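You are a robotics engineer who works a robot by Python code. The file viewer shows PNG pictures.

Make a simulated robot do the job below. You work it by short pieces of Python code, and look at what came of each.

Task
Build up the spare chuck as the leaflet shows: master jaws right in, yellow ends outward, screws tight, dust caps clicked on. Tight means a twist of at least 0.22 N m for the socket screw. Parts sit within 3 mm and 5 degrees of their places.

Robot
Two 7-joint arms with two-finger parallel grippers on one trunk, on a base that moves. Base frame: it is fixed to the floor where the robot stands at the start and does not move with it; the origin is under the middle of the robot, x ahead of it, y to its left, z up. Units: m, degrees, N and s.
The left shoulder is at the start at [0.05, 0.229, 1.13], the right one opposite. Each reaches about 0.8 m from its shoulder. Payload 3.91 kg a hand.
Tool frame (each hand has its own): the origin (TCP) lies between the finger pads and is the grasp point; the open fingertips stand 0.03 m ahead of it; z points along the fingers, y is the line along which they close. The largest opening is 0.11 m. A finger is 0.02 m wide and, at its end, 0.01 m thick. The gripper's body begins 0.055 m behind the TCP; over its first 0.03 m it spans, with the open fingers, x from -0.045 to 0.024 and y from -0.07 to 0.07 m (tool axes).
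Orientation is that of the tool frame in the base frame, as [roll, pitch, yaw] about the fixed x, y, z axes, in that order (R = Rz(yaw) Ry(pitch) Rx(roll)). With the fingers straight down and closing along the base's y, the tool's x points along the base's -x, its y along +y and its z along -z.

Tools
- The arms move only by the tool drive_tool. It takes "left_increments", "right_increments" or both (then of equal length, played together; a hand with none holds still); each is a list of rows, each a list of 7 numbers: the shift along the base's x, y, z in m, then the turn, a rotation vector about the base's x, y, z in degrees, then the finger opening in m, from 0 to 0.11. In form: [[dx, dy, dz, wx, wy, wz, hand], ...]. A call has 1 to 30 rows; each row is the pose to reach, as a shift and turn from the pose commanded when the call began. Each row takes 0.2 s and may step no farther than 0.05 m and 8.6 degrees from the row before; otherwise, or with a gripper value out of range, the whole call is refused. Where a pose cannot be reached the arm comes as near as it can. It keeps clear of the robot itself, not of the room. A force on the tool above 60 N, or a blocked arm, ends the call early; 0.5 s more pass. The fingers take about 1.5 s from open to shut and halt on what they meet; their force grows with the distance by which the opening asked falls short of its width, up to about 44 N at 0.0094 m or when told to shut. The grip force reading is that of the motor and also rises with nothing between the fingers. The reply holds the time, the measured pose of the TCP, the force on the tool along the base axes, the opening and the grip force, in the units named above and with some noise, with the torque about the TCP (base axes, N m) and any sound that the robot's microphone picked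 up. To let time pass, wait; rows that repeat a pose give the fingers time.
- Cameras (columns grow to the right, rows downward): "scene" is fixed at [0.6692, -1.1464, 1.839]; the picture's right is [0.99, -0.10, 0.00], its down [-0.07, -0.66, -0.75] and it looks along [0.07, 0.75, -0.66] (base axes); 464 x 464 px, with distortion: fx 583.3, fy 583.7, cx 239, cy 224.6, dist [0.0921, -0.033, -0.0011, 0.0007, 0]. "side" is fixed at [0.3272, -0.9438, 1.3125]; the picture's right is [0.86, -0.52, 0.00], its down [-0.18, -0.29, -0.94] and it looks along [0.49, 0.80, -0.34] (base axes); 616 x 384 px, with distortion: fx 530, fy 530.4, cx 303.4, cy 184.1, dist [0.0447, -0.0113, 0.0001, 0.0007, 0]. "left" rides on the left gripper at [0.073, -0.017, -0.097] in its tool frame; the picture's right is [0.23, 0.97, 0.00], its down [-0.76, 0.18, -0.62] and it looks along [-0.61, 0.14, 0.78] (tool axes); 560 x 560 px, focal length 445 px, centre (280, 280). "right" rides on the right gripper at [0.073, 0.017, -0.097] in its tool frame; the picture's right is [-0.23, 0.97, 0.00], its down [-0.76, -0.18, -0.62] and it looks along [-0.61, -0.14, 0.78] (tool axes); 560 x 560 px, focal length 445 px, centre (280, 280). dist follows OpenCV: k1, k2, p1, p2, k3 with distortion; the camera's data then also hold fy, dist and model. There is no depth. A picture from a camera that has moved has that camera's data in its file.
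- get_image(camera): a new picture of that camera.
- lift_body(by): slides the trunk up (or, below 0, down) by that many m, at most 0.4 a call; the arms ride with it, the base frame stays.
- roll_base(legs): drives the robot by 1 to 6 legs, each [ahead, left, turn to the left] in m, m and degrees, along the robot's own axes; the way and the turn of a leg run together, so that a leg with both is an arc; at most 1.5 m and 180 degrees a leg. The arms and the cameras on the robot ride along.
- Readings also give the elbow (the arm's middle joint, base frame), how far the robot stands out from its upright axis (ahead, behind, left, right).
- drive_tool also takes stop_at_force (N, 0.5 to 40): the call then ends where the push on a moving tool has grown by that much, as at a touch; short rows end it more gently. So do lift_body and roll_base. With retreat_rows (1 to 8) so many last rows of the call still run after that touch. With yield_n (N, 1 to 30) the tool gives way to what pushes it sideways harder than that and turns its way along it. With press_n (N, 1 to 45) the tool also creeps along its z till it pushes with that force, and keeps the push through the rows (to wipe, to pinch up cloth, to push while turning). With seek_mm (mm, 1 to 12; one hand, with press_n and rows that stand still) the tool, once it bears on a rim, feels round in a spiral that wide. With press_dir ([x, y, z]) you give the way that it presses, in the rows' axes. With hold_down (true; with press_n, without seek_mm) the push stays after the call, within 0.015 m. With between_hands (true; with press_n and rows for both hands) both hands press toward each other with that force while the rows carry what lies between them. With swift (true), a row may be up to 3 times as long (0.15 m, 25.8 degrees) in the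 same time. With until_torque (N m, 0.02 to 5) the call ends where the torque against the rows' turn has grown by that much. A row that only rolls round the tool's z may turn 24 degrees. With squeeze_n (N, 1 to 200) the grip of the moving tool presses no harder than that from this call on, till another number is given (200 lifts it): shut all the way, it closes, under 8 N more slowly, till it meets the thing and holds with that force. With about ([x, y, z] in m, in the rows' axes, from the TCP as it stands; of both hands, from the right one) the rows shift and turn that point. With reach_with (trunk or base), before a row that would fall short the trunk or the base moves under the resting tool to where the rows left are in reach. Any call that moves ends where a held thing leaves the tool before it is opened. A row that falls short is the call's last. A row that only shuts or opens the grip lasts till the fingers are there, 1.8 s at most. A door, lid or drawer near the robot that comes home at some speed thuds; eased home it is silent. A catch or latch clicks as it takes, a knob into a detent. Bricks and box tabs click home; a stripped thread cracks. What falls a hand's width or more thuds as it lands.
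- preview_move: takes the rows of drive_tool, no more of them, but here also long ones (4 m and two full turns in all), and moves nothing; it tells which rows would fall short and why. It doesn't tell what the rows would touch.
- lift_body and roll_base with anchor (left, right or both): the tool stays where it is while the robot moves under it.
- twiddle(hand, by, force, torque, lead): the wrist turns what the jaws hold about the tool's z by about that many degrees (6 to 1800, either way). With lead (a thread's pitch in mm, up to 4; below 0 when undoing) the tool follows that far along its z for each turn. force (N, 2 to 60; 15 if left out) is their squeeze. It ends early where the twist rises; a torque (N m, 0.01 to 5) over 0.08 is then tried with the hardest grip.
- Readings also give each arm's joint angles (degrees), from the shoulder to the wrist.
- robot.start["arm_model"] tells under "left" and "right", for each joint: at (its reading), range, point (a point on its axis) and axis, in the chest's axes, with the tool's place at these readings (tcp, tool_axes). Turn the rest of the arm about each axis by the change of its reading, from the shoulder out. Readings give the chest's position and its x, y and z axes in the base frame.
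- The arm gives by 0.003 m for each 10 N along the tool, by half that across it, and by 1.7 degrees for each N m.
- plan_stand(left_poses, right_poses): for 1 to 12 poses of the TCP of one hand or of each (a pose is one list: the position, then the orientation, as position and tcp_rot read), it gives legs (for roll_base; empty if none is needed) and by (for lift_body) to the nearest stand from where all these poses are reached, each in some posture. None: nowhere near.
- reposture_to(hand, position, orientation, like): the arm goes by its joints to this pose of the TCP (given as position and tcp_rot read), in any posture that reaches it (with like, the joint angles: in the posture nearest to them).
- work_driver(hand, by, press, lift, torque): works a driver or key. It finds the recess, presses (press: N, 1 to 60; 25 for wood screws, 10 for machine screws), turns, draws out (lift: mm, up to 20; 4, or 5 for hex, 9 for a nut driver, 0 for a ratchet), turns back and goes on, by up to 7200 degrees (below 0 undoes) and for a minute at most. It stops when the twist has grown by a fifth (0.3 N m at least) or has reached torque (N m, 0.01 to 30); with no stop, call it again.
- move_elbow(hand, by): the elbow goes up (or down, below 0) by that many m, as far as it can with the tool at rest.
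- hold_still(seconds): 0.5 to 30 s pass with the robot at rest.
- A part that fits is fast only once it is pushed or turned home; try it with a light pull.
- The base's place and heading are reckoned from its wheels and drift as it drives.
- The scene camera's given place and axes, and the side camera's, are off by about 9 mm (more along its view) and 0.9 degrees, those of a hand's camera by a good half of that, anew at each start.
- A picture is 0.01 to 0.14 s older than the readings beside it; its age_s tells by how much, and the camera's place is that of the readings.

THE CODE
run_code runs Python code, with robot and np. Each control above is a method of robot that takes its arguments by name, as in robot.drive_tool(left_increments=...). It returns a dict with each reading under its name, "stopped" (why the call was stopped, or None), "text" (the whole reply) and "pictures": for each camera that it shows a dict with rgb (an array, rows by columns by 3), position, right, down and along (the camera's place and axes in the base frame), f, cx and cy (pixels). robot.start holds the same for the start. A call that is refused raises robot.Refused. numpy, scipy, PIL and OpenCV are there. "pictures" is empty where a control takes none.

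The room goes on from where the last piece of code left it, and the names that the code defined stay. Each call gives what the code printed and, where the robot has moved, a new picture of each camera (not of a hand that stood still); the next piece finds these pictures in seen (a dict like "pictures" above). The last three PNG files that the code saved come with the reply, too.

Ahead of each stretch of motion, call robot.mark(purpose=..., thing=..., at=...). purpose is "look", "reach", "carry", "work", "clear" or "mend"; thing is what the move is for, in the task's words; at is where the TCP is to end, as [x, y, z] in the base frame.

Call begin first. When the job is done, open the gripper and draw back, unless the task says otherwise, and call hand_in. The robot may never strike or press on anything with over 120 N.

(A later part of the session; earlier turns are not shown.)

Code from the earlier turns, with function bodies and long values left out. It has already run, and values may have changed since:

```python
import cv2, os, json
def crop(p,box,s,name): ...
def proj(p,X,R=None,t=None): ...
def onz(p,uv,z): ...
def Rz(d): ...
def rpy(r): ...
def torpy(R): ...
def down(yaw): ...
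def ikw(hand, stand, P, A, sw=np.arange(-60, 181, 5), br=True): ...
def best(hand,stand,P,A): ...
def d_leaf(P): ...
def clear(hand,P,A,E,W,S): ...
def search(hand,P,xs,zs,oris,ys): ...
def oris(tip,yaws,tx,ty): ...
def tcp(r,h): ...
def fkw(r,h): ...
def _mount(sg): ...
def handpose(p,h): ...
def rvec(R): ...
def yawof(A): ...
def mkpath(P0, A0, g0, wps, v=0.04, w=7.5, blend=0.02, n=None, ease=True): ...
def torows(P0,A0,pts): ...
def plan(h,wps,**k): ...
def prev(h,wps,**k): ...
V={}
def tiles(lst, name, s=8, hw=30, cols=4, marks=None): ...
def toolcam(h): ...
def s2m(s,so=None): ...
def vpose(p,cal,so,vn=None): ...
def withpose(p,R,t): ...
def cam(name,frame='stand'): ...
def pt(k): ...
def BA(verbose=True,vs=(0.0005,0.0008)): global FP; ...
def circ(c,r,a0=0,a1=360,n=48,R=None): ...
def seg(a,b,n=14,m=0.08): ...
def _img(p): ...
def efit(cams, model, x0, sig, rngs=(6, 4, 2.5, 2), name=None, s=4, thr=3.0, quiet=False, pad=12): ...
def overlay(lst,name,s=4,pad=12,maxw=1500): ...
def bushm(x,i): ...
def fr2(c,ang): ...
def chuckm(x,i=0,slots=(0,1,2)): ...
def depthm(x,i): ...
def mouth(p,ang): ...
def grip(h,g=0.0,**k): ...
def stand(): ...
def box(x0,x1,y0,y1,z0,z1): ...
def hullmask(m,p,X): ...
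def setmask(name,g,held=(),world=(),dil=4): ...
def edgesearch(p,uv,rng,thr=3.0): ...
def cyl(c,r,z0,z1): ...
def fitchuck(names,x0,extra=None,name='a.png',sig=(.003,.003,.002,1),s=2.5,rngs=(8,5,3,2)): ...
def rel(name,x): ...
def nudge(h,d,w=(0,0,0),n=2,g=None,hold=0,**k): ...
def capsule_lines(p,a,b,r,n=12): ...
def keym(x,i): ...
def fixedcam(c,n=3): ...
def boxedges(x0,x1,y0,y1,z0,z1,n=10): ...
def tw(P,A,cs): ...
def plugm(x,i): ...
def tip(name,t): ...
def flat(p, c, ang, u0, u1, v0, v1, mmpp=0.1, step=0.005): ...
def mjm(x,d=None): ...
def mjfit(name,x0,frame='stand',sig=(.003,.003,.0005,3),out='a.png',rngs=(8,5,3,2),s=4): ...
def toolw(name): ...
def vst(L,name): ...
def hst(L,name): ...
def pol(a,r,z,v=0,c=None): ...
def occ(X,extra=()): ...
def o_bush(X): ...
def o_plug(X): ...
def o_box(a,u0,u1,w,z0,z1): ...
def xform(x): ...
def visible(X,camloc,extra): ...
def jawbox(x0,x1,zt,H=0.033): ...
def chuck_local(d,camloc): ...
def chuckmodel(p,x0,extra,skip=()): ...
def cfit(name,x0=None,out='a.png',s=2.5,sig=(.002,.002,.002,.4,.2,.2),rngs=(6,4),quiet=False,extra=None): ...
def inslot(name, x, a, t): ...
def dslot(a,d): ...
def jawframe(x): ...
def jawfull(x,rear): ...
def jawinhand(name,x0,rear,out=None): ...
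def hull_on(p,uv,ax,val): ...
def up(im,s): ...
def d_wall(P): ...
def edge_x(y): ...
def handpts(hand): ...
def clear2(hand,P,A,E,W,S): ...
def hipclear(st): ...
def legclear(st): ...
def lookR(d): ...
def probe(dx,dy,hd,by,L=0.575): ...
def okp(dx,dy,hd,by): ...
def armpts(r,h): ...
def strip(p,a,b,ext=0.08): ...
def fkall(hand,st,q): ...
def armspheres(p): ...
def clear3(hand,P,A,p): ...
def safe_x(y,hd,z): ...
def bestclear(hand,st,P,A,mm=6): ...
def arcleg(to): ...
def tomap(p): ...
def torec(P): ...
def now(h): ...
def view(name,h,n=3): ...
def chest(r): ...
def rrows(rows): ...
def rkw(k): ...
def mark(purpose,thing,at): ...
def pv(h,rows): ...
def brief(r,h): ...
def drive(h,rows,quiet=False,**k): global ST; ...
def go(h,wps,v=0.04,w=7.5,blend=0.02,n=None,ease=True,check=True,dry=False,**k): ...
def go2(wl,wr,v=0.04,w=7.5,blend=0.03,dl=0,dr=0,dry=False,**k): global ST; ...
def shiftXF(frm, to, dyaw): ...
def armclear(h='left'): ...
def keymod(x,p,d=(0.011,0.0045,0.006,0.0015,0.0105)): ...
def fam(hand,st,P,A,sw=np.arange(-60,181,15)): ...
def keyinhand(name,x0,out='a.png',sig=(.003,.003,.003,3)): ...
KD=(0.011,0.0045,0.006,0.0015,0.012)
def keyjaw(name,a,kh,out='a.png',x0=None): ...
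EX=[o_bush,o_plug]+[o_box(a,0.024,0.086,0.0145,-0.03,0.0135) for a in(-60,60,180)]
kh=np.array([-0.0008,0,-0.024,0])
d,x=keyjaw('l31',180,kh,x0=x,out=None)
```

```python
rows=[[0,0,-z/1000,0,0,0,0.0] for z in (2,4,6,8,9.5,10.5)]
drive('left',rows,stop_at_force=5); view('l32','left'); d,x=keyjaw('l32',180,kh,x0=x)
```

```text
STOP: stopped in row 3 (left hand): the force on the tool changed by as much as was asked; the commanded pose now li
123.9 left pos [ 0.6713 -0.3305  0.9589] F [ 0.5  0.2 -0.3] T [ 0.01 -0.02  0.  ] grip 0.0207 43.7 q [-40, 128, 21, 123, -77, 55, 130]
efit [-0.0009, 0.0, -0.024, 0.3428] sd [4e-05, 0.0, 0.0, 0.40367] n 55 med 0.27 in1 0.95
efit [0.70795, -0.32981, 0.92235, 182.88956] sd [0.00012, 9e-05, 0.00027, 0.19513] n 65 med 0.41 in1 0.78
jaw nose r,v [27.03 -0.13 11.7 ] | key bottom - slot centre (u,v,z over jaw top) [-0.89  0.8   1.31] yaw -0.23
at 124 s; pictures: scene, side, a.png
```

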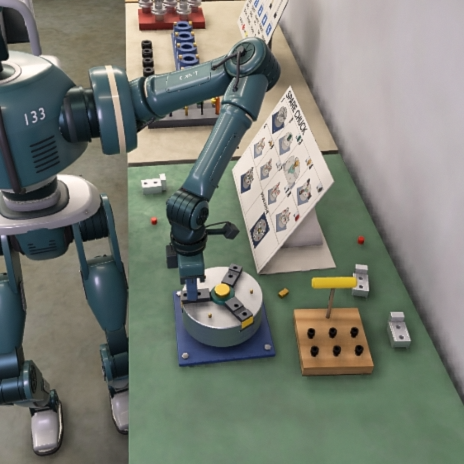

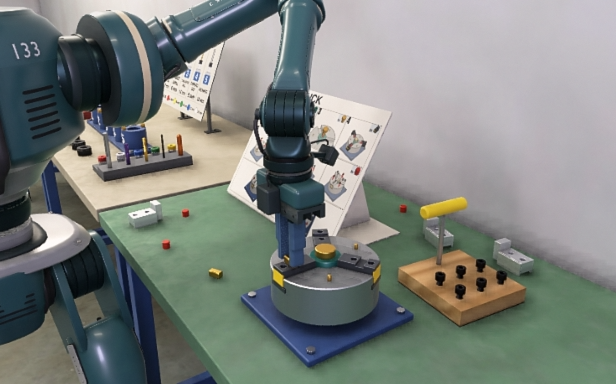

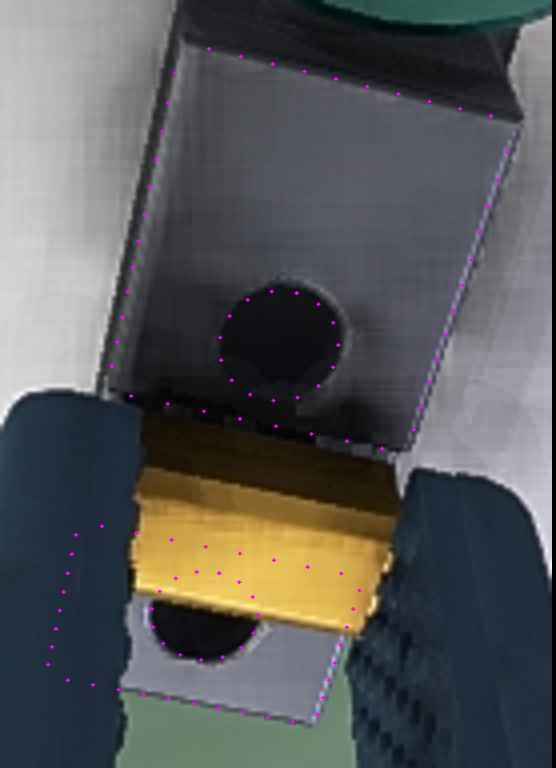

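```python
rows=[[*dslot(180,[0.3,-0.4,-z]).tolist(),0,0,0,0.0] for z in (1,2,3.5,5,6.5,8)]
drive('left',rows,stop_at_force=7); view('l33','left'); d,x=keyjaw('l33',180,kh,x0=x)
```

```text
STOP: stopped in row 6 (left hand): the force on the tool changed by as much as was asked; the commanded pose now li
125.9 left pos [ 0.6708 -0.3318  0.9571] F [0.4 0.9 1. ] T [-0.01 -0.04 -0.02] grip 0.0207 43.6 q [-41, 128, 21, 123, -78, 54, 131]
efit [-0.00093, 0.0, -0.024, 0.69701] sd [5e-05, 0.0, 0.0, 0.45871] n 53 med 0.37 in1 0.85
efit [0.70783, -0.32836, 0.92106, 182.92662] sd [0.00017, 0.00013, 0.00033, 0.24006] n 41 med 0.85 in1 0.56
jaw nose r,v [26.27 -0.56 12.01] | key bottom - slot centre (u,v,z over jaw top) [ 0.7   0.41 -0.56] yaw -0.22
at 126 s; pictures: scene, left, side, a.png
```

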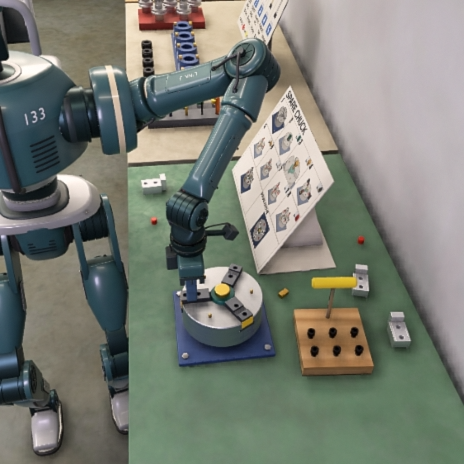

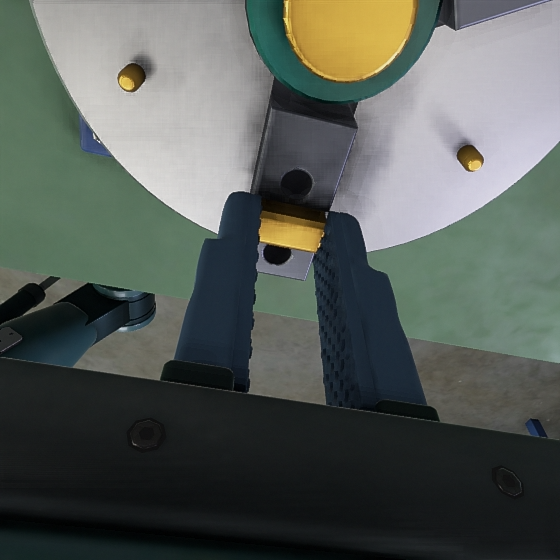

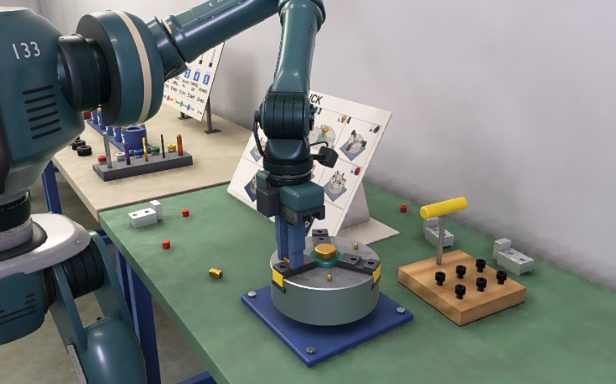

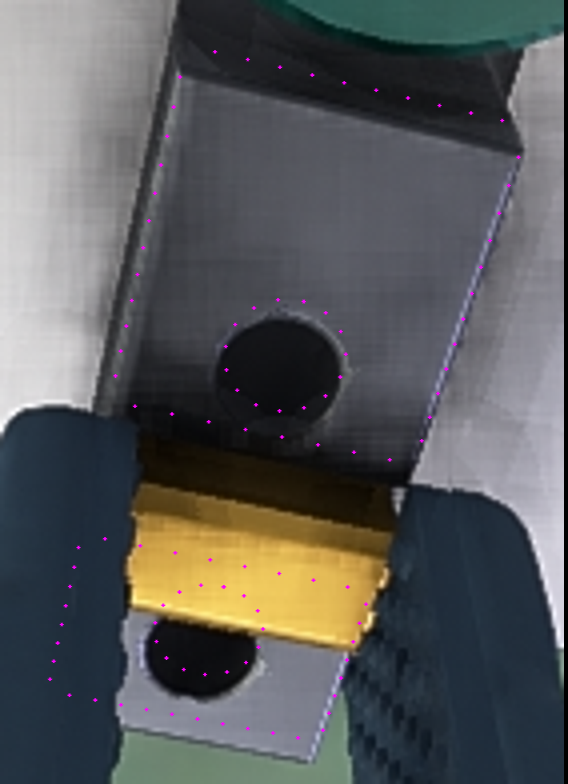

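```python
mark('mend','brass key',pol(180,0.06,0.953))
rows=[[*dslot(180,[-u,0,0]).tolist(),0,0,0,0.0] for u in (0.4,0.8,1.2,1.6,2.0,2.4,2.8,3.2,3.6,3.6)]
drive('left',rows,press_n=4)
def keyjaw(name,a,kh,out='a.png',x0=None,r0=None):
    setmask(name,0.0225,dil=1); k=keyinhand(name,kh,out=None,sig=(.002,0,0,1)); k[1]=0
    setmask(name,0.0225,[box(-k[0]-0.006,-k[0]+0.006,-0.011,0.011,-k[2],-k[2]+0.012)],dil=3)
    x=cfit(name,x0,out=None,quiet=True); p=cam(name); best_=None
    for r_ in([r0] if r0 else np.arange(0.024,0.0301,0.0005)):
        q=[edgesearch(p,proj(p,c),2) for c in mjm(np.r_[pol(a,r_,x[2]+0.0115,c=x),x[3]+a])]; cs=mjm(np.r_[pol(a,r_,x[2]+0.0115,c=x),x[3]+a])
        sc=sum((ok*np.exp(-((e-proj(p,c))**2).sum(1))).sum() for (e,n,ok),c in zip(q,cs))
        if best_ is None or sc>best_[0]: best_=(sc,r_)
    j=mjfit(name,np.r_[pol(a,best_[1],x[2]+0.0115,c=x),x[3]+a],sig=(.001,.001,.0004,1),rngs=(3,2),out=out)
    P,A=handpose(V[name],V[name]['hand']); K=P+A@np.array([-k[0],0,-k[2]+0.012]); d=Rz(j[3]).T@(K-j[:3])-[0.035,0,0]
    print('jaw nose r,v',(Rz(x[3]+a).T@(j[:3]-x[:3])*1000).round(2),'| key bottom - slot centre (u,v,z over jaw top)',(d*1000).round(2),'yaw',round((yawof(A)-j[3]+90)%180-90,2)); return d*1000,x
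kh=np.array([-0.0003,0,-0.025,0]); view('l34','left'); d,x=keyjaw('l33',180,kh,x0=x,out=None); d,x=keyjaw('l34',180,kh,x0=x)
```

```text
128.1 left pos [ 0.6746 -0.3301  0.9573] F [-0.9  0.5  5.2] T [0.01 0.08 0.  ] grip 0.0207 43.9 q [-40, 127, 20, 122, -78, 55, 130]
efit [-0.00034, 0.0, -0.025, 0.73739] sd [5e-05, 0.0, 0.0, 0.45089] n 54 med 0.39 in1 0.83
efit [0.70606, -0.32809, 0.92236, 182.88431] sd [0.00011, 9e-05, 0.00025, 0.16331] n 60 med 0.32 in1 0.83
jaw nose r,v [27.81 -0.1  11.73] | key bottom - slot centre (u,v,z over jaw top) [-0.48  0.8  -2.86] yaw -0.18
efit [-0.00036, 0.0, -0.025, 0.42212] sd [5e-05, 0.0, 0.0, 0.47052] n 45 med 0.34 in1 0.84
efit [0.70857, -0.32906, 0.92267, 182.82325] sd [0.00012, 9e-05, 0.00026, 0.1517] n 61 med 0.30 in1 0.80
jaw nose r,v [25.77 -0.38 11.62] | key bottom - slot centre (u,v,z over jaw top) [-1.06  0.92 -2.95] yaw -0.24
at 128 s; pictures: scene, side, a.png
```

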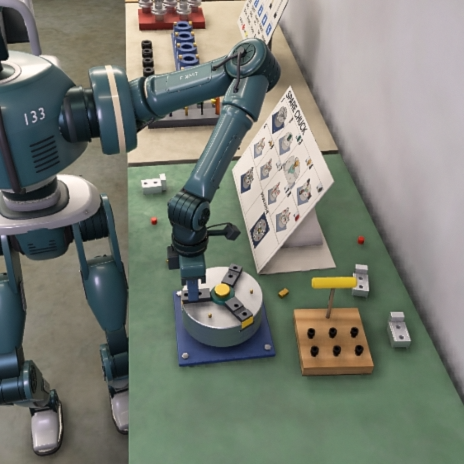

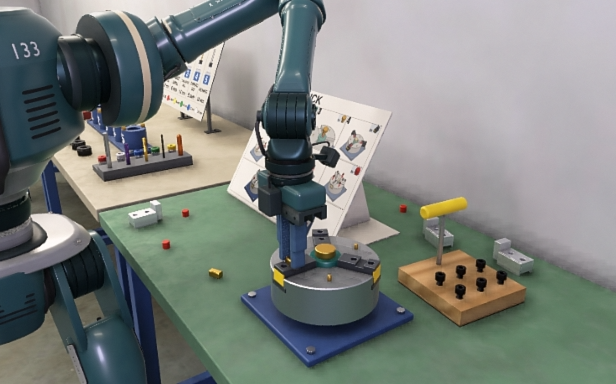

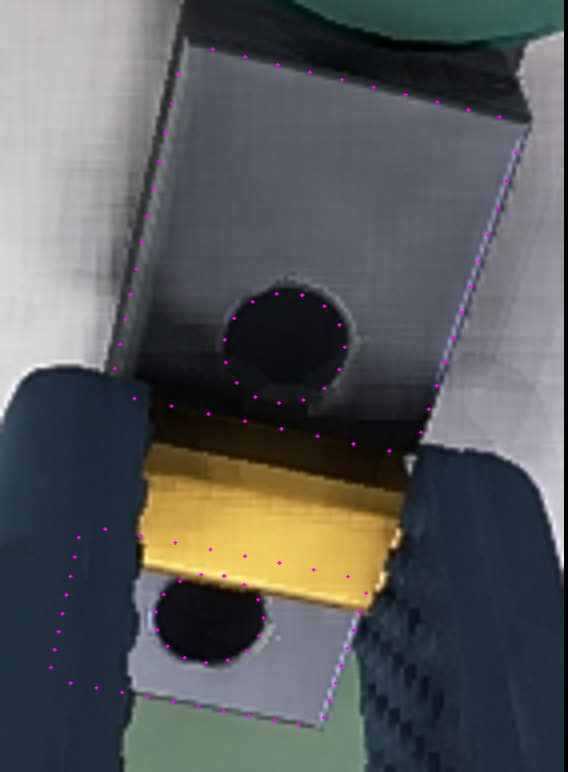

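```python
mark('work','master jaw',pol(180,0.059,0.957))
o=dslot(180,[-1.2,-0.5,0.6]); drive('left',[[*o,0,0,0,0.0],[*o,0,0,0,0.0]])
mark('clear','brass key',pol(180,0.06,0.99))
o=dslot(180,[0.6,0,0]); drive('left',[[o[0],o[1],0,0,0,0,0.026],[o[0],o[1],0.001,0,0,0,0.034],[o[0],o[1],0.01,0,0,0,0.034],[o[0],o[1],0.03,0,0,0,0.034]],quiet=True); view('l35','left')
k2=np.r_[pt('key2')[:2],0.8312,39.5]
CS=[cam('l14'),cam('l15'),cam('l16')]; k2=efit(CS,lambda x,i:keymod(x,CS[i],KD),k2,[.003,.003,.001,3],rngs=(5,3,2))
mark('reach','brass key',[k2[0],k2[1],0.855])
go('left',[([0.78,-0.29,1.0],down(100),None),([k2[0]-0.01,k2[1]-0.008,0.97],down(45),0.026),([k2[0],k2[1],0.90],down(k2[3]),None)],v=0.035,w=8,blend=0.02); armclear()
view('l36','left'); setmask('l36',0.026,dil=2); CS=[cam('l36')]; k2=efit(CS,lambda x,i:keymod(x,CS[i],KD),k2,[.003,.003,.0007,3],rngs=(6,4,2),name='a.png',s=8)
crop(V['l35'],(220,60,400,280),4,'b.png');
```

```text
128.6 left pos [ 0.6748 -0.331   0.9565] F [-5.3 -0.8  2.3] T [-0.01  0.16  0.01] grip 0.0207 43.7 q [-40, 127, 20, 122, -78, 55, 130]
efit [0.87872, -0.25503, 0.83235, 39.21231] sd [0.00029, 0.00017, 0.00049, 0.57766] n 134 med 0.61 in1 0.67
135.5 left pos [ 0.8788 -0.2567  0.8974] F [ 0.5 -0.2 -0.2] T [ 0.01 -0.01  0.05] grip 0.0263 0.1 q [-20, 70, 19, 101, -108, 92, -57]
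  cam-tcp [ 0.8804 -0.257   0.8983] yaw 39.11 z-axis [-0.0044 -0.0005 -1.    ]
clear arm/hand/wall [0.0596 0.0254 0.2341]
efit [0.88174, -0.25441, 0.83229, 38.39706] sd [0.00019, 0.00023, 0.00058, 0.71663] n 36 med 0.13 in1 0.94
at 136 s; pictures: scene, left, side, a.png, b.png
```

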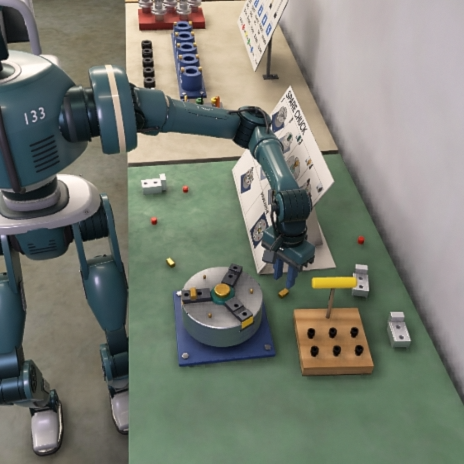

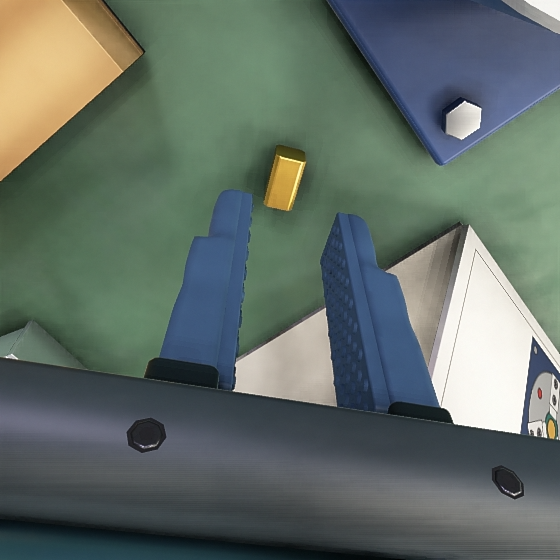

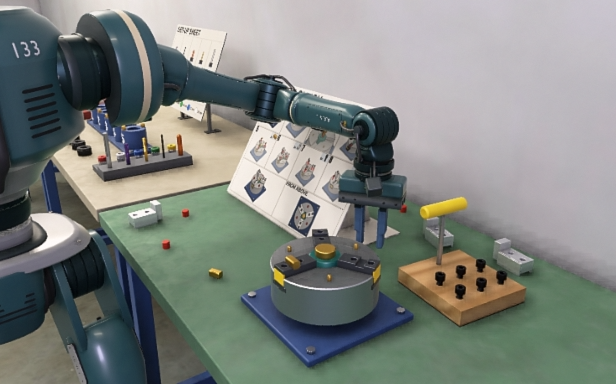

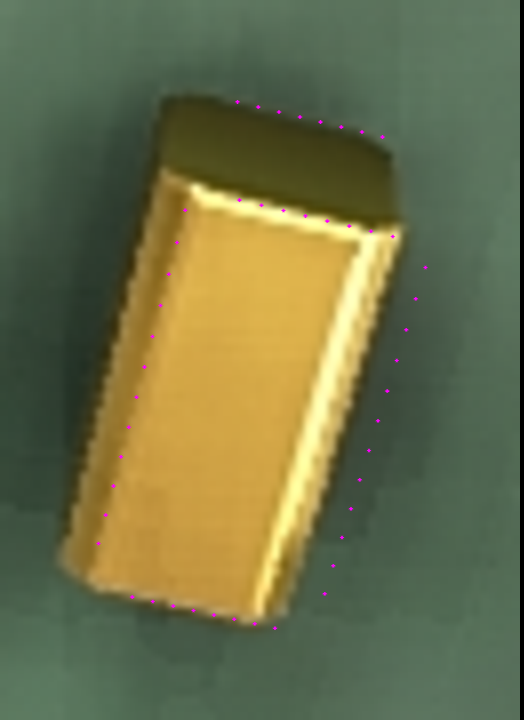

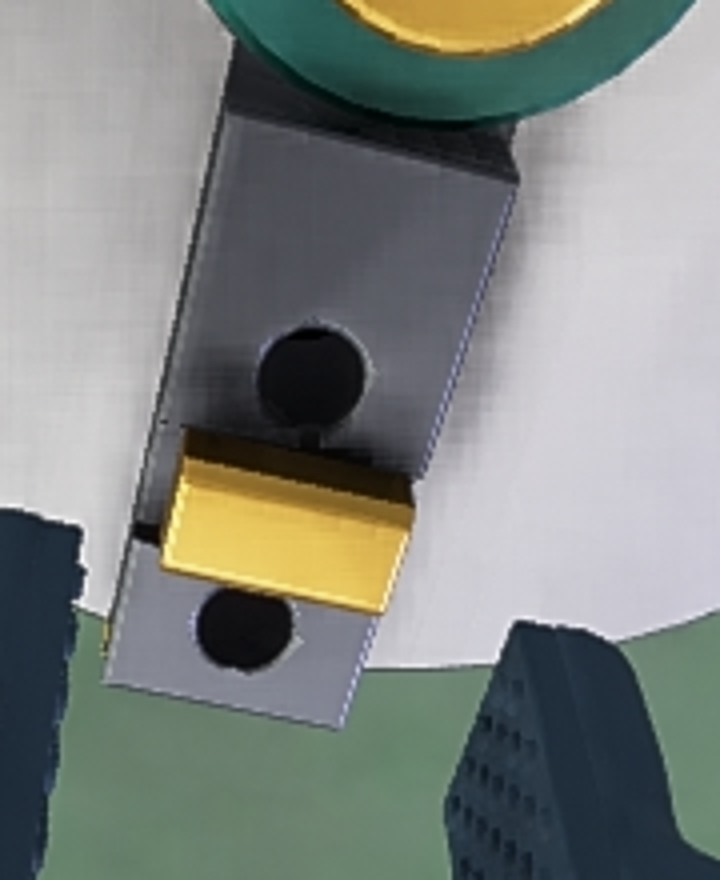

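```python
def keypts():
    L,w,W,c,H=KD; return np.array([[g*L,s*a,z] for g in(-1,1) for s in(-1,1) for a,z in((w,0),(W,-c),(W,-H+c),(w,-H))])
def silfit(p,pts,x0,sig,seg_=None,out=None,rngs=(4,2.5,1.5),s=8):
    x=np.array(x0,float)
    if seg_ is not None:
        for it in range(3):
            uv=proj(p,pts@Rz(x[3]).T+x[:3]); m=np.zeros((560,560),np.uint8); cv2.fillConvexPoly(m,cv2.convexHull(np.round(uv-0.5).astype(np.int32)),1)
            a=np.argwhere(m>0).mean(0)[::-1]; b=np.argwhere(seg_&(cv2.dilate(m,np.ones((25,25),np.uint8))>0)).mean(0)[::-1]
            x[:2]+=(onz(p,b,x[2])-onz(p,a,x[2]))[:2]
    uv=proj(p,pts@Rz(x[3]).T+x[:3]); idx=cv2.convexHull(uv.astype(np.float32),returnPoints=False).ravel()
    E=[(i,j) for i,j in zip(idx,np.roll(idx,-1)) if np.linalg.norm(uv[i]-uv[j])>7]
    def m(x,k):
        Q=pts@Rz(x[3]).T+x[:3]; return [seg(Q[i],Q[j],max(4,int(np.linalg.norm(uv[i]-uv[j])/3)),0.12) for i,j in E]
    return efit([p],m,x,sig,rngs=rngs,name=out,s=s)
def brass(p):
    r,g,b=[p['rgb'][...,k].astype(float) for k in range(3)]; return (r>1.35*b+4)&(r>0.85*g)
p=cam('l36'); k2=silfit(p,keypts(),np.r_[k2[:2],0.832,39],[.002,.002,.0005,3],brass(p),'a.png')
go('left',[([k2[0],k2[1],0.875],down(k2[3]),None),([k2[0],k2[1],k2[2]+0.0238],None,None)],v=0.018); armclear()
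view('l37','left'); setmask('l37',0.026,dil=1); p=toolw('l37'); kh=silfit(p,keypts(),[0,0,-0.024,0],[.002,.002,.002,3],brass(p),'b.png')
```

```text
efit [0.88297, -0.25547, 0.83183, 39.21423] sd [0.00014, 0.0002, 0.00044, 0.58462] n 40 med 0.17 in1 0.95
137.0 left pos [ 0.8809 -0.2549  0.8577] F [ 0.5 -0.2 -0.2] T [-0.01 -0.05  0.04] grip 0.0263 0.0 q [-19, 69, 13, 99, -111, 86, -58]
  cam-tcp [ 0.8808 -0.2548  0.8576] yaw 39.21 z-axis [ 0.0044  0.001  -1.    ]
clear arm/hand/wall [0.0486 0.0193 0.2338]
efit [0.00101, -0.00104, -0.02654, -0.8684] sd [0.00027, 8e-05, 0.00045, 0.36476] n 64 med 0.09 in1 0.98
at 137 s; pictures: scene, left, side, a.png, b.png
```

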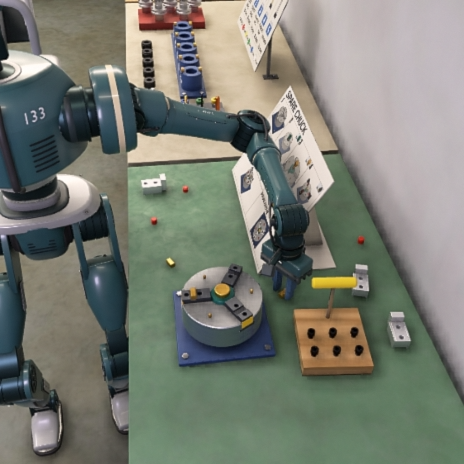

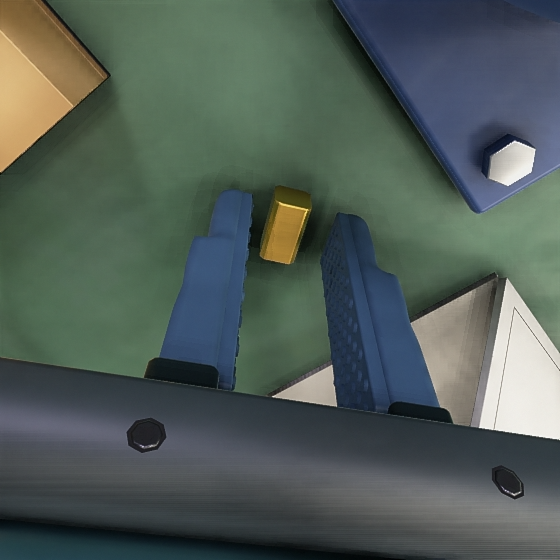

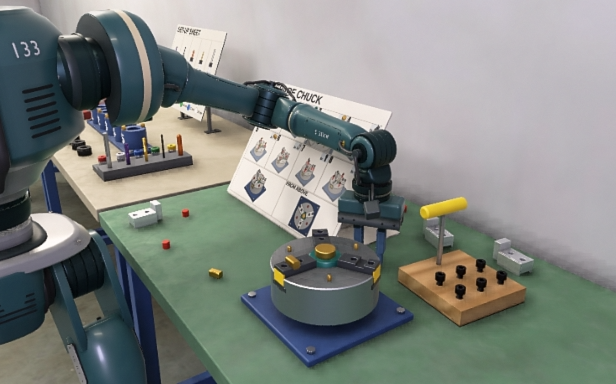

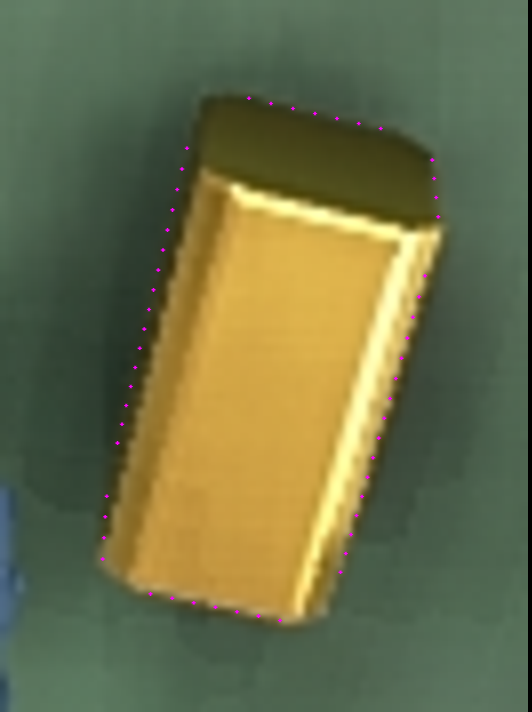

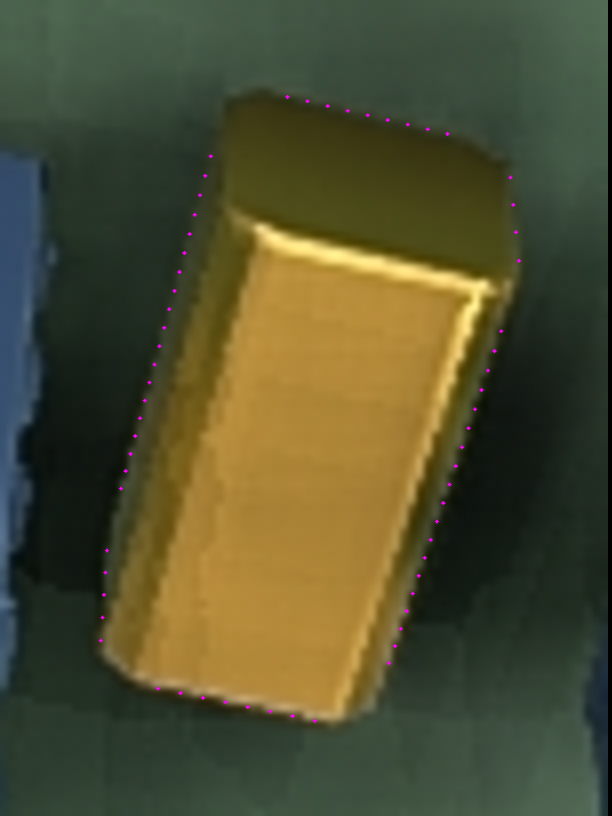

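```python
o=Rz(39.2)@np.array([0.0008,-0.0008,-0.003]); drive('left',[[*o,0,0,0,0.02],[*o,0,0,0,0.0]])
view('l38','left'); setmask('l38',0.0125,dil=1); p=toolw('l38'); kh=silfit(p,keypts(),[0,0,-0.0235,0],[.002,.0003,.0005,1],None,'b.png')
zk=now('left')[0][2]-0.8315; print('z by table',zk)
mark('carry','brass key',pol(-60,0.06,0.953))
go('left',[([k2[0],k2[1],0.90],None,None),([k2[0]-0.025,k2[1]-0.025,0.975],None,None),(pol(-60,0.0604,0.985),down(32.75),None),(pol(-60,0.0604,0.9215+0.0045+0.012+zk),None,None)],v=0.03,blend=0.015)
def jawfind(name,a,x,out='a.png'):
    p=cam(name); best_=None
    for r_ in np.arange(0.0235,0.0301,0.0005):
        cs=mjm(np.r_[pol(a,r_,x[2]+0.0115,c=x),x[3]+a]); q=[edgesearch(p,proj(p,c),2) for c in cs]
        sc=sum((ok*np.exp(-((e-proj(p,c))**2).sum(1))).sum() for (e,n,ok),c in zip(q,cs))
        if best_ is None or sc>best_[0]: best_=(sc,r_)
    j=mjfit(name,np.r_[pol(a,best_[1],x[2]+0.0115,c=x),x[3]+a],sig=(.0007,.0007,.0003,0.5),rngs=(2.5,2),out=out)
    print('jaw nose r,v,z',(Rz(x[3]+a).T@(j[:3]-x[:3])*1000).round(2),round((j[3]-x[3]-a+180)%360-180,2)); return j
def keyjaw2(name,a,kh,x0=None,out='a.png'):
    setmask(name,0.0125,[box(-kh[0]-0.011,-kh[0]+0.011,-0.006,0.006,-kh[2],-kh[2]+0.012)],dil=3)
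    x=cfit(name,x0,out='c.png' if out else None,quiet=True); j=jawfind(name,a,x,out)
    P,A=handpose(V[name],V[name]['hand']); K=P+A@np.array([-kh[0],0,-kh[2]+0.012]); d=Rz(j[3]).T@(K-j[:3])-[0.035,0,0]
    print('key bottom - slot centre (u,v,z over jaw top)',(d*1000).round(2),'yaw',round((yawof(A)-j[3]+45)%90-45,2)); return d*1000,x
EX.append(o_box(180,0.052,0.068,0.013,0,0.021))
view('l39','left'); d,x=keyjaw2('l39',-60,kh)
```

```text
138.3 left pos [ 0.8824 -0.255   0.8544] F [-0.4  0.9  0.9] T [ 0.01 -0.01 -0.02] grip 0.0104 44.0 q [-19, 69, 12, 98, -111, 86, -58]
efit [-5e-05, 6e-05, -0.02345, -0.11949] sd [0.00023, 0.0002, 0.00039, 0.84858] n 16 med 0.15 in1 1.00
z by table 0.02401077447847466
STOP: stopped in row 7 (left hand): the held thing left the tool; the commanded pose is now the measured one
140.3 left pos [ 0.8449 -0.2942  0.9752] F [ 0.1  1.2 -1.1] T [-0.03  0.02  0.01] grip 0.0 32.3 q [-10, 95, 3, 106, -88, 82, -46]
  cam-tcp [ 0.8434 -0.2939  0.9745] yaw 38.31 z-axis [ 0.0148  0.0036 -0.9999]
numpy/_core/fromnumeric.py:3860: RuntimeWarning: Mean of empty slice.
  return _methods._mean(a, axis=axis, dtype=dtype,
numpy/_core/_methods.py:144: RuntimeWarning: invalid value encountered in scalar divide
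  ret = ret.dtype.type(ret / rcount)
efit [0.74663, -0.34693, 0.92099, -57.3025] sd [0.0007, 0.0007, 0.0003, 0.5] n 0 med nan in1 nan
Traceback (most recent call last):
  File "code90", line 13, in jawfind
    j=mjfit(name,np.r_[pol(a,best_[1],x[2]+0.0115,c=x),x[3]+a],sig=(.0007,.0007,.0003,0.5),rngs=(2.5,2),out=out)
  File "code37", line 10, in mjfit
    return efit([cam(name)],lambda x,i:mjm(x),x0,sig,name=out,rngs=rngs,s=s)
  File "code18", line 40, in efit
    if name: overlay([(p,model(x,i)) for i,p in enumerate(cams)],name,s,pad)
             ~~~~~~~^^^^^^^^^^^^^^^^^^^^^^^^^^^^^^^^^^^^^^^^^^^^^^^^^^^^^^^^
  File "code18", line 47, in overlay
    t=np.array(Image.fromarray(p['rgb']).crop((u0,v0,u1,v1)).resize((int((u1-u0)*s),int((v1-v0)*s)),Image.BICUBIC))
               ~~~~~~~~~~~~~~~~~~~~~~~~~~~~~~^^^^^^^^^^^^^^^
ValueError: Coordinate 'lower' is less than 'upper'
at 140 s; pictures: scene, left, side, b.png, c.png
```

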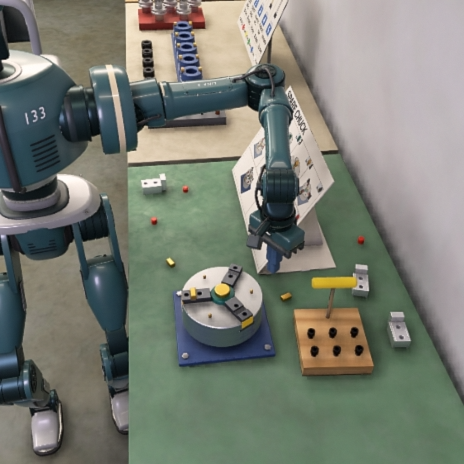

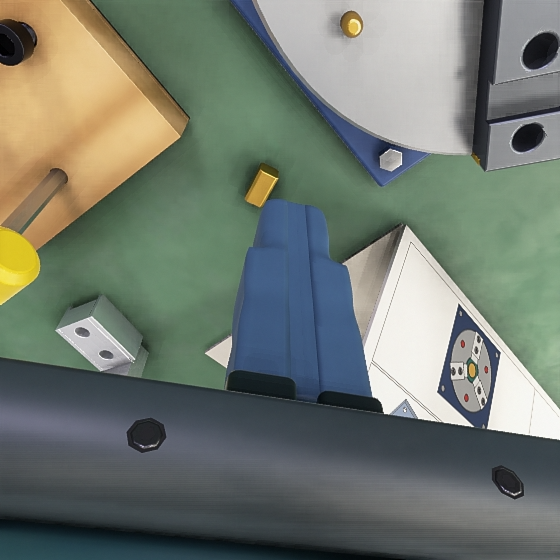

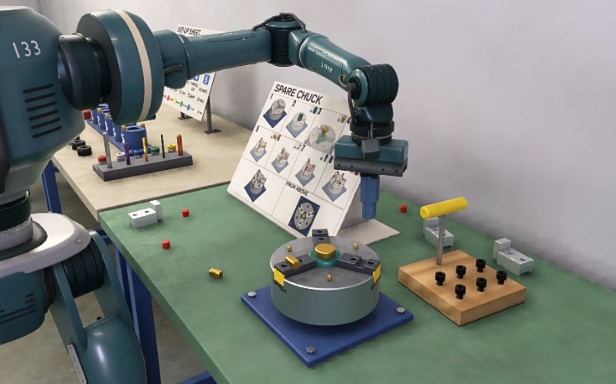

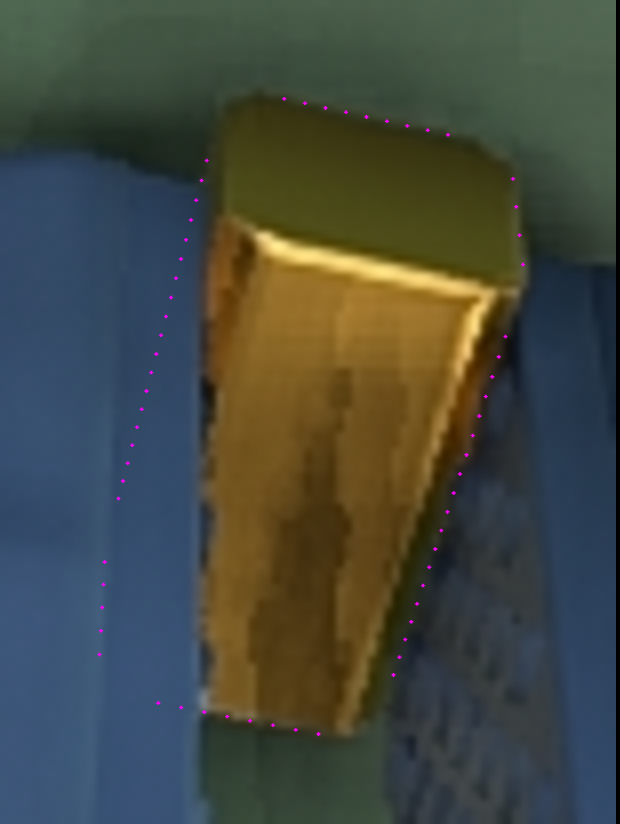

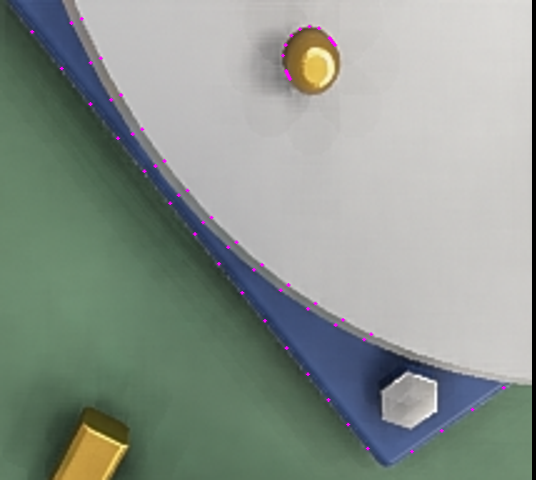

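```python
setmask('l39',0.0,dil=1); p=cam('l39'); c=onz(p,(262,188),0.8315); e1,e2=onz(p,(268,174),0.8315),onz(p,(255,203),0.8315); az=np.degrees(np.arctan2(*(e2-e1)[[1,0]])); print(c,az)
k2=silfit(p,keypts(),np.r_[c,az],[.002,.002,.0005,5],None,'a.png')
for yw in(k2[3]-90,): fam('left',stand(),[k2[0],k2[1],0.854],down(yw)); fam('left',stand(),pol(-60,0.06,0.955),down(-57))
```

```text
[ 0.8836 -0.2678  0.8315] 28.31657605570605
efit [0.88449, -0.26628, 0.83147, 29.80598] sd [0.00027, 0.00025, 0.00049, 1.23037] n 24 med 0.46 in1 0.79
     br 0 sw -60 [-60, 135] [98, 5, 123, 96, 85, 56, 102] m 24 E [ 0.64 -0.32  1.21]
     br 1 sw 60 [0, 60] [-37, 100, 3, 96, -85, 56, -153] m 19 E [ 0.85 -0.02  1.21]
     br 0 sw 90 [-60, 120] [80, 72, -84, 102, -94, 87, -127] m 28 E [ 0.85 -0.09  1.16]
     br 1 sw 45 [30, 60] [-42, 131, 14, 102, -63, 52, -135] m 16 E [ 0.8  -0.14  1.32]
at 140 s; pictures: a.png
```

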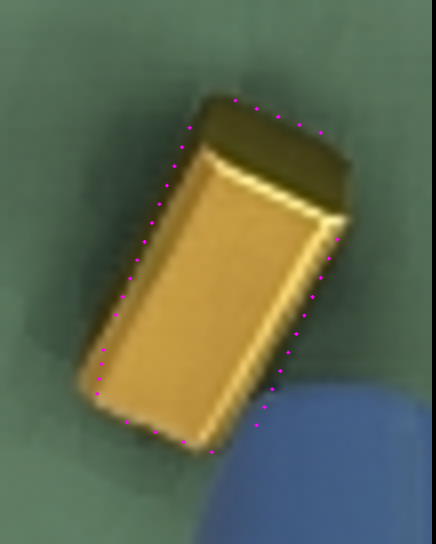

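```python
k2=np.array([0.8848,-0.2668,0.8315,27.5])
mark('mend','brass key',[k2[0],k2[1],0.854])
go('left',[([0.868,-0.272,0.96],down(-35),0.036),([k2[0]-0.003,k2[1],0.935],down(k2[3]-90),None),([k2[0],k2[1],0.885],None,None)],v=0.025,w=8,blend=0.012); armclear()
view('l40','left'); setmask('l40',0.036,dil=2); p=cam('l40'); k2=silfit(p,keypts(),k2,[.002,.002,.0007,3],brass(p),'a.png')
```

```text
144.2 left pos [ 0.8859 -0.2661  0.8857] F [-0.3 -0.5 -0.3] T [-0.01 -0.02  0.01] grip 0.0357 0.0 q [-19, 77, 11, 98, -103, 84, -158]
  cam-tcp [ 0.8872 -0.2643  0.8857] yaw -62.54 z-axis [-0.0026  0.0034 -1.    ]
clear arm/hand/wall [0.0585 0.0372 0.2198]
efit [0.88772, -0.2668, 0.83064, 24.6799] sd [0.00023, 0.00021, 0.00057, 0.72353] n 50 med 0.35 in1 0.92
at 144 s; pictures: scene, left, side, a.png
```

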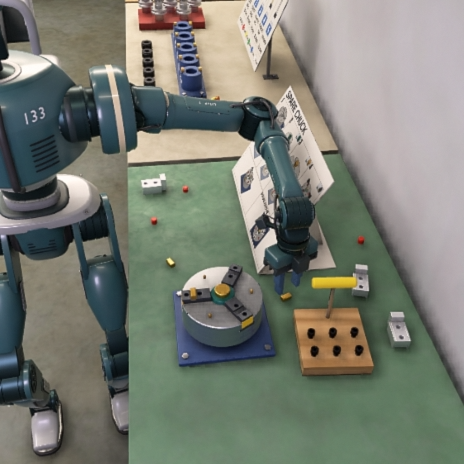

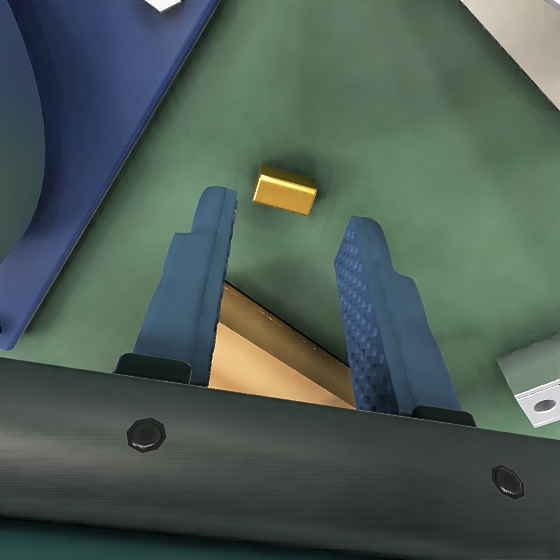

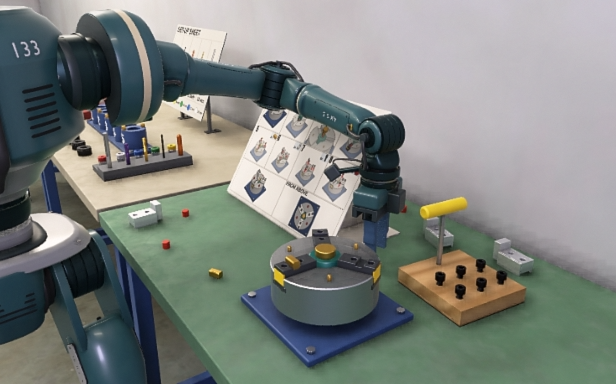

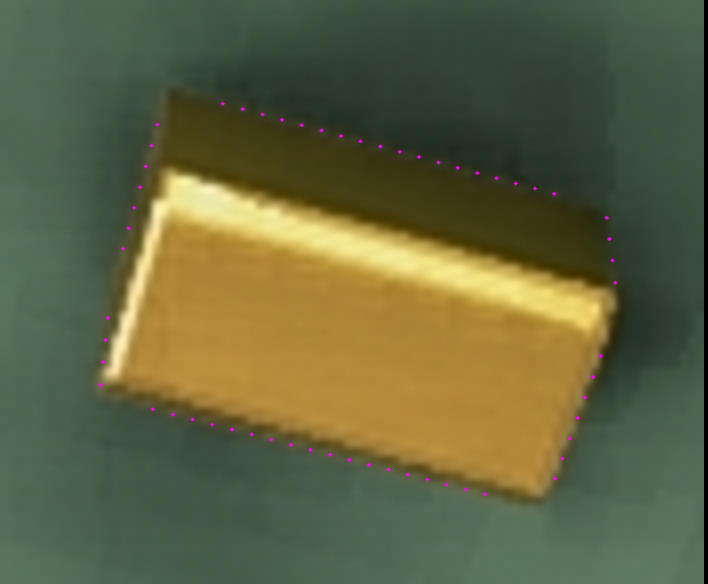

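```python
go('left',[([k2[0],k2[1],0.868],down(25-90),0.032),([k2[0],k2[1],0.8535],None,None)],v=0.016)
view('l41','left'); setmask('l41',0.032,dil=1); p=toolw('l41'); kh=silfit(p,keypts(),[0,0,-0.0226,90],[.002,.002,.002,3],brass(p),'a.png')
```

```text
145.6 left pos [ 0.8848 -0.2691  0.8542] F [ 0.4  0.7 -0.9] T [-0.01  0.   -0.02] grip 0.0318 0.0 q [-13, 76, 1, 96, -106, 80, -160]
  cam-tcp [ 0.8862 -0.268   0.8533] yaw -65.02 z-axis [ 0.0047 -0.0011 -1.    ]
efit [0.00118, 0.00156, -0.02528, 89.87618] sd [0.00032, 0.00014, 0.00052, 0.53553] n 61 med 0.15 in1 0.98
at 146 s; pictures: scene, left, side, a.png
```

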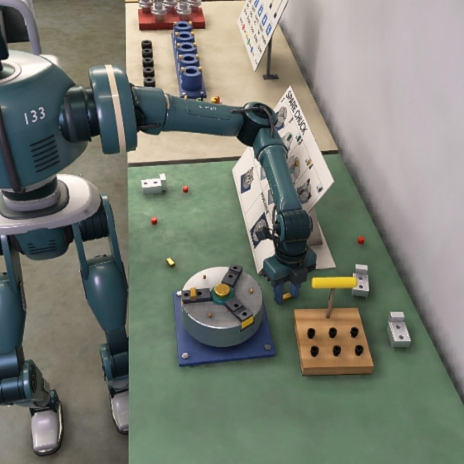

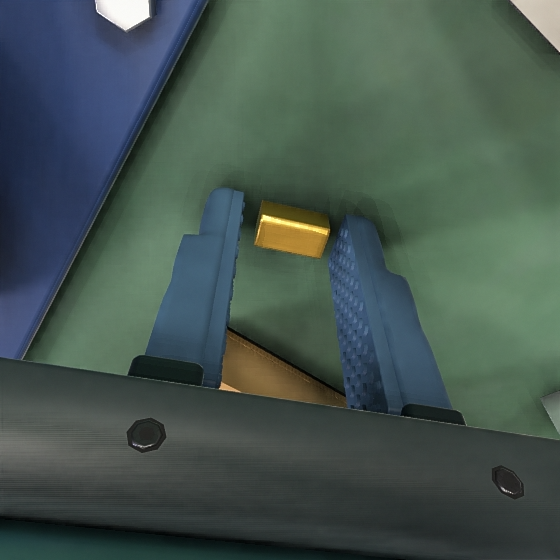

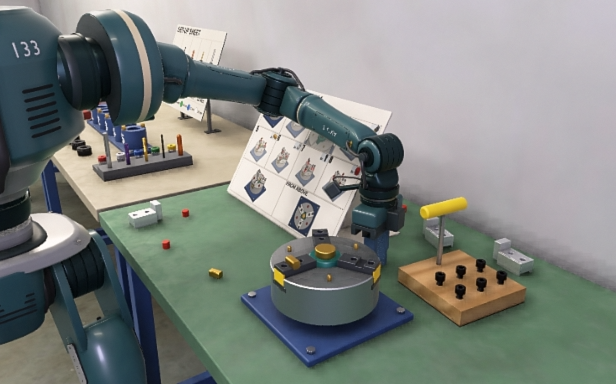

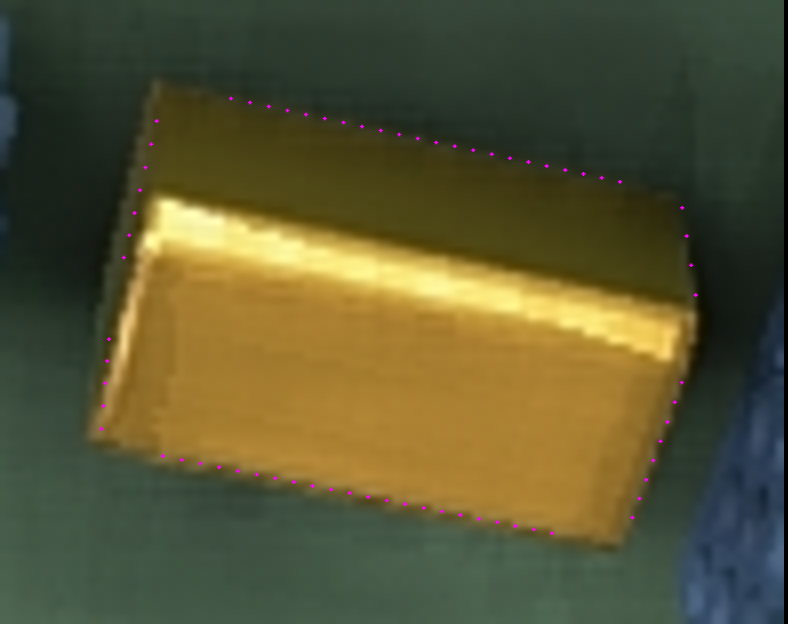

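```python
o=Rz(-65)@np.array([0,0.001,0]); drive('left',[[*o,0,0,0,0.028],[*o,0,0,0,0.0]],squeeze_n=18)
zk=now('left')[0][2]-0.8308; kh=np.array([0,0,-zk,0]); print(zk)
mark('carry','brass key',pol(-60,0.06,0.953))
r=go('left',[([k2[0],k2[1],0.92],None,None),([k2[0]-0.03,k2[1]-0.02,0.975],None,None),(pol(-60,0.0604,0.985),down(-57.25),None),(pol(-60,0.0604,0.9215+0.0045+0.012+zk),None,None)],v=0.03,blend=0.015)
if not r['stopped']:
    view('l42','left'); d,x=keyjaw('l42',-60,kh)
```

```text
146.7 left pos [ 0.8878 -0.2689  0.8534] F [0.7 1.1 0.3] T [ 0.04 -0.01 -0.01] grip 0.0212 15.5 q [-12, 75, 1, 95, -106, 80, -161]
0.021899039765567285
149.6 left pos [ 0.7676 -0.3762  0.9637] F [-1.1 -0.8  0. ] T [-0.03 -0.04  0.01] grip 0.0212 15.5 q [-46, 122, 24, 102, -71, 62, -132]
  cam-tcp [ 0.768  -0.3769  0.9642] yaw -57.14 z-axis [ 0.0002  0.0011 -1.    ]
efit [-0.00155, 0.0, -0.0219, 0.2711] sd [4e-05, 0.0, 0.0, 0.39661] n 52 med 0.17 in1 0.77
efit [0.7495, -0.34932, 0.92449, -57.26772] sd [0.00011, 0.0001, 0.00024, 0.19694] n 64 med 0.27 in1 1.00
jaw nose r,v [25.82  0.07 12.57] | key bottom - slot centre (u,v,z over jaw top) [-3.4   0.66  5.76] yaw 0.13
at 150 s; pictures: scene, left, side, a.png
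```

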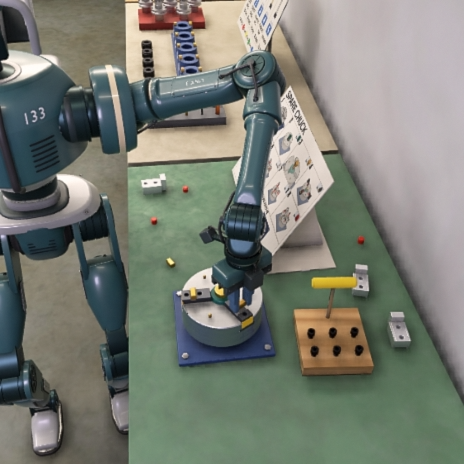

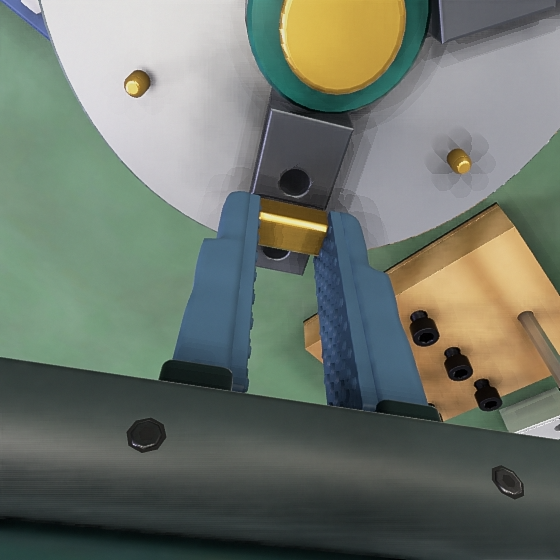

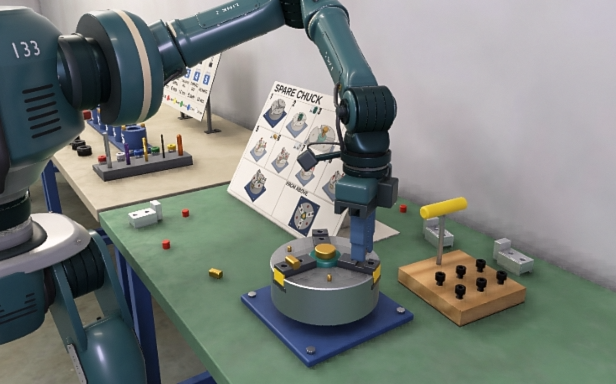

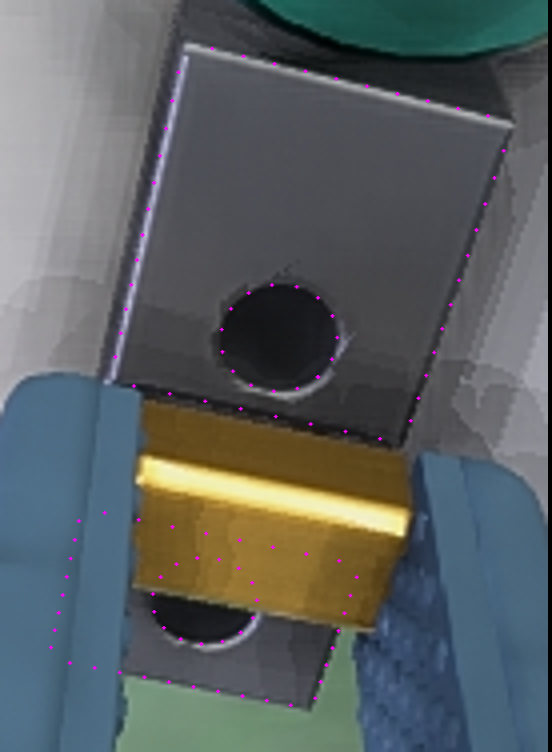

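```python
vst([flat(toolw(n),[0,0,-z],0,-0.02,0.012,-0.005,0.005,0.03,0.002) for n,z in(('l41',0.0225),('l42',0.0225),('l34',0.0263),('l28',0.0270))],'a.png')
```

```text
at 150 s; pictures: a.png
```

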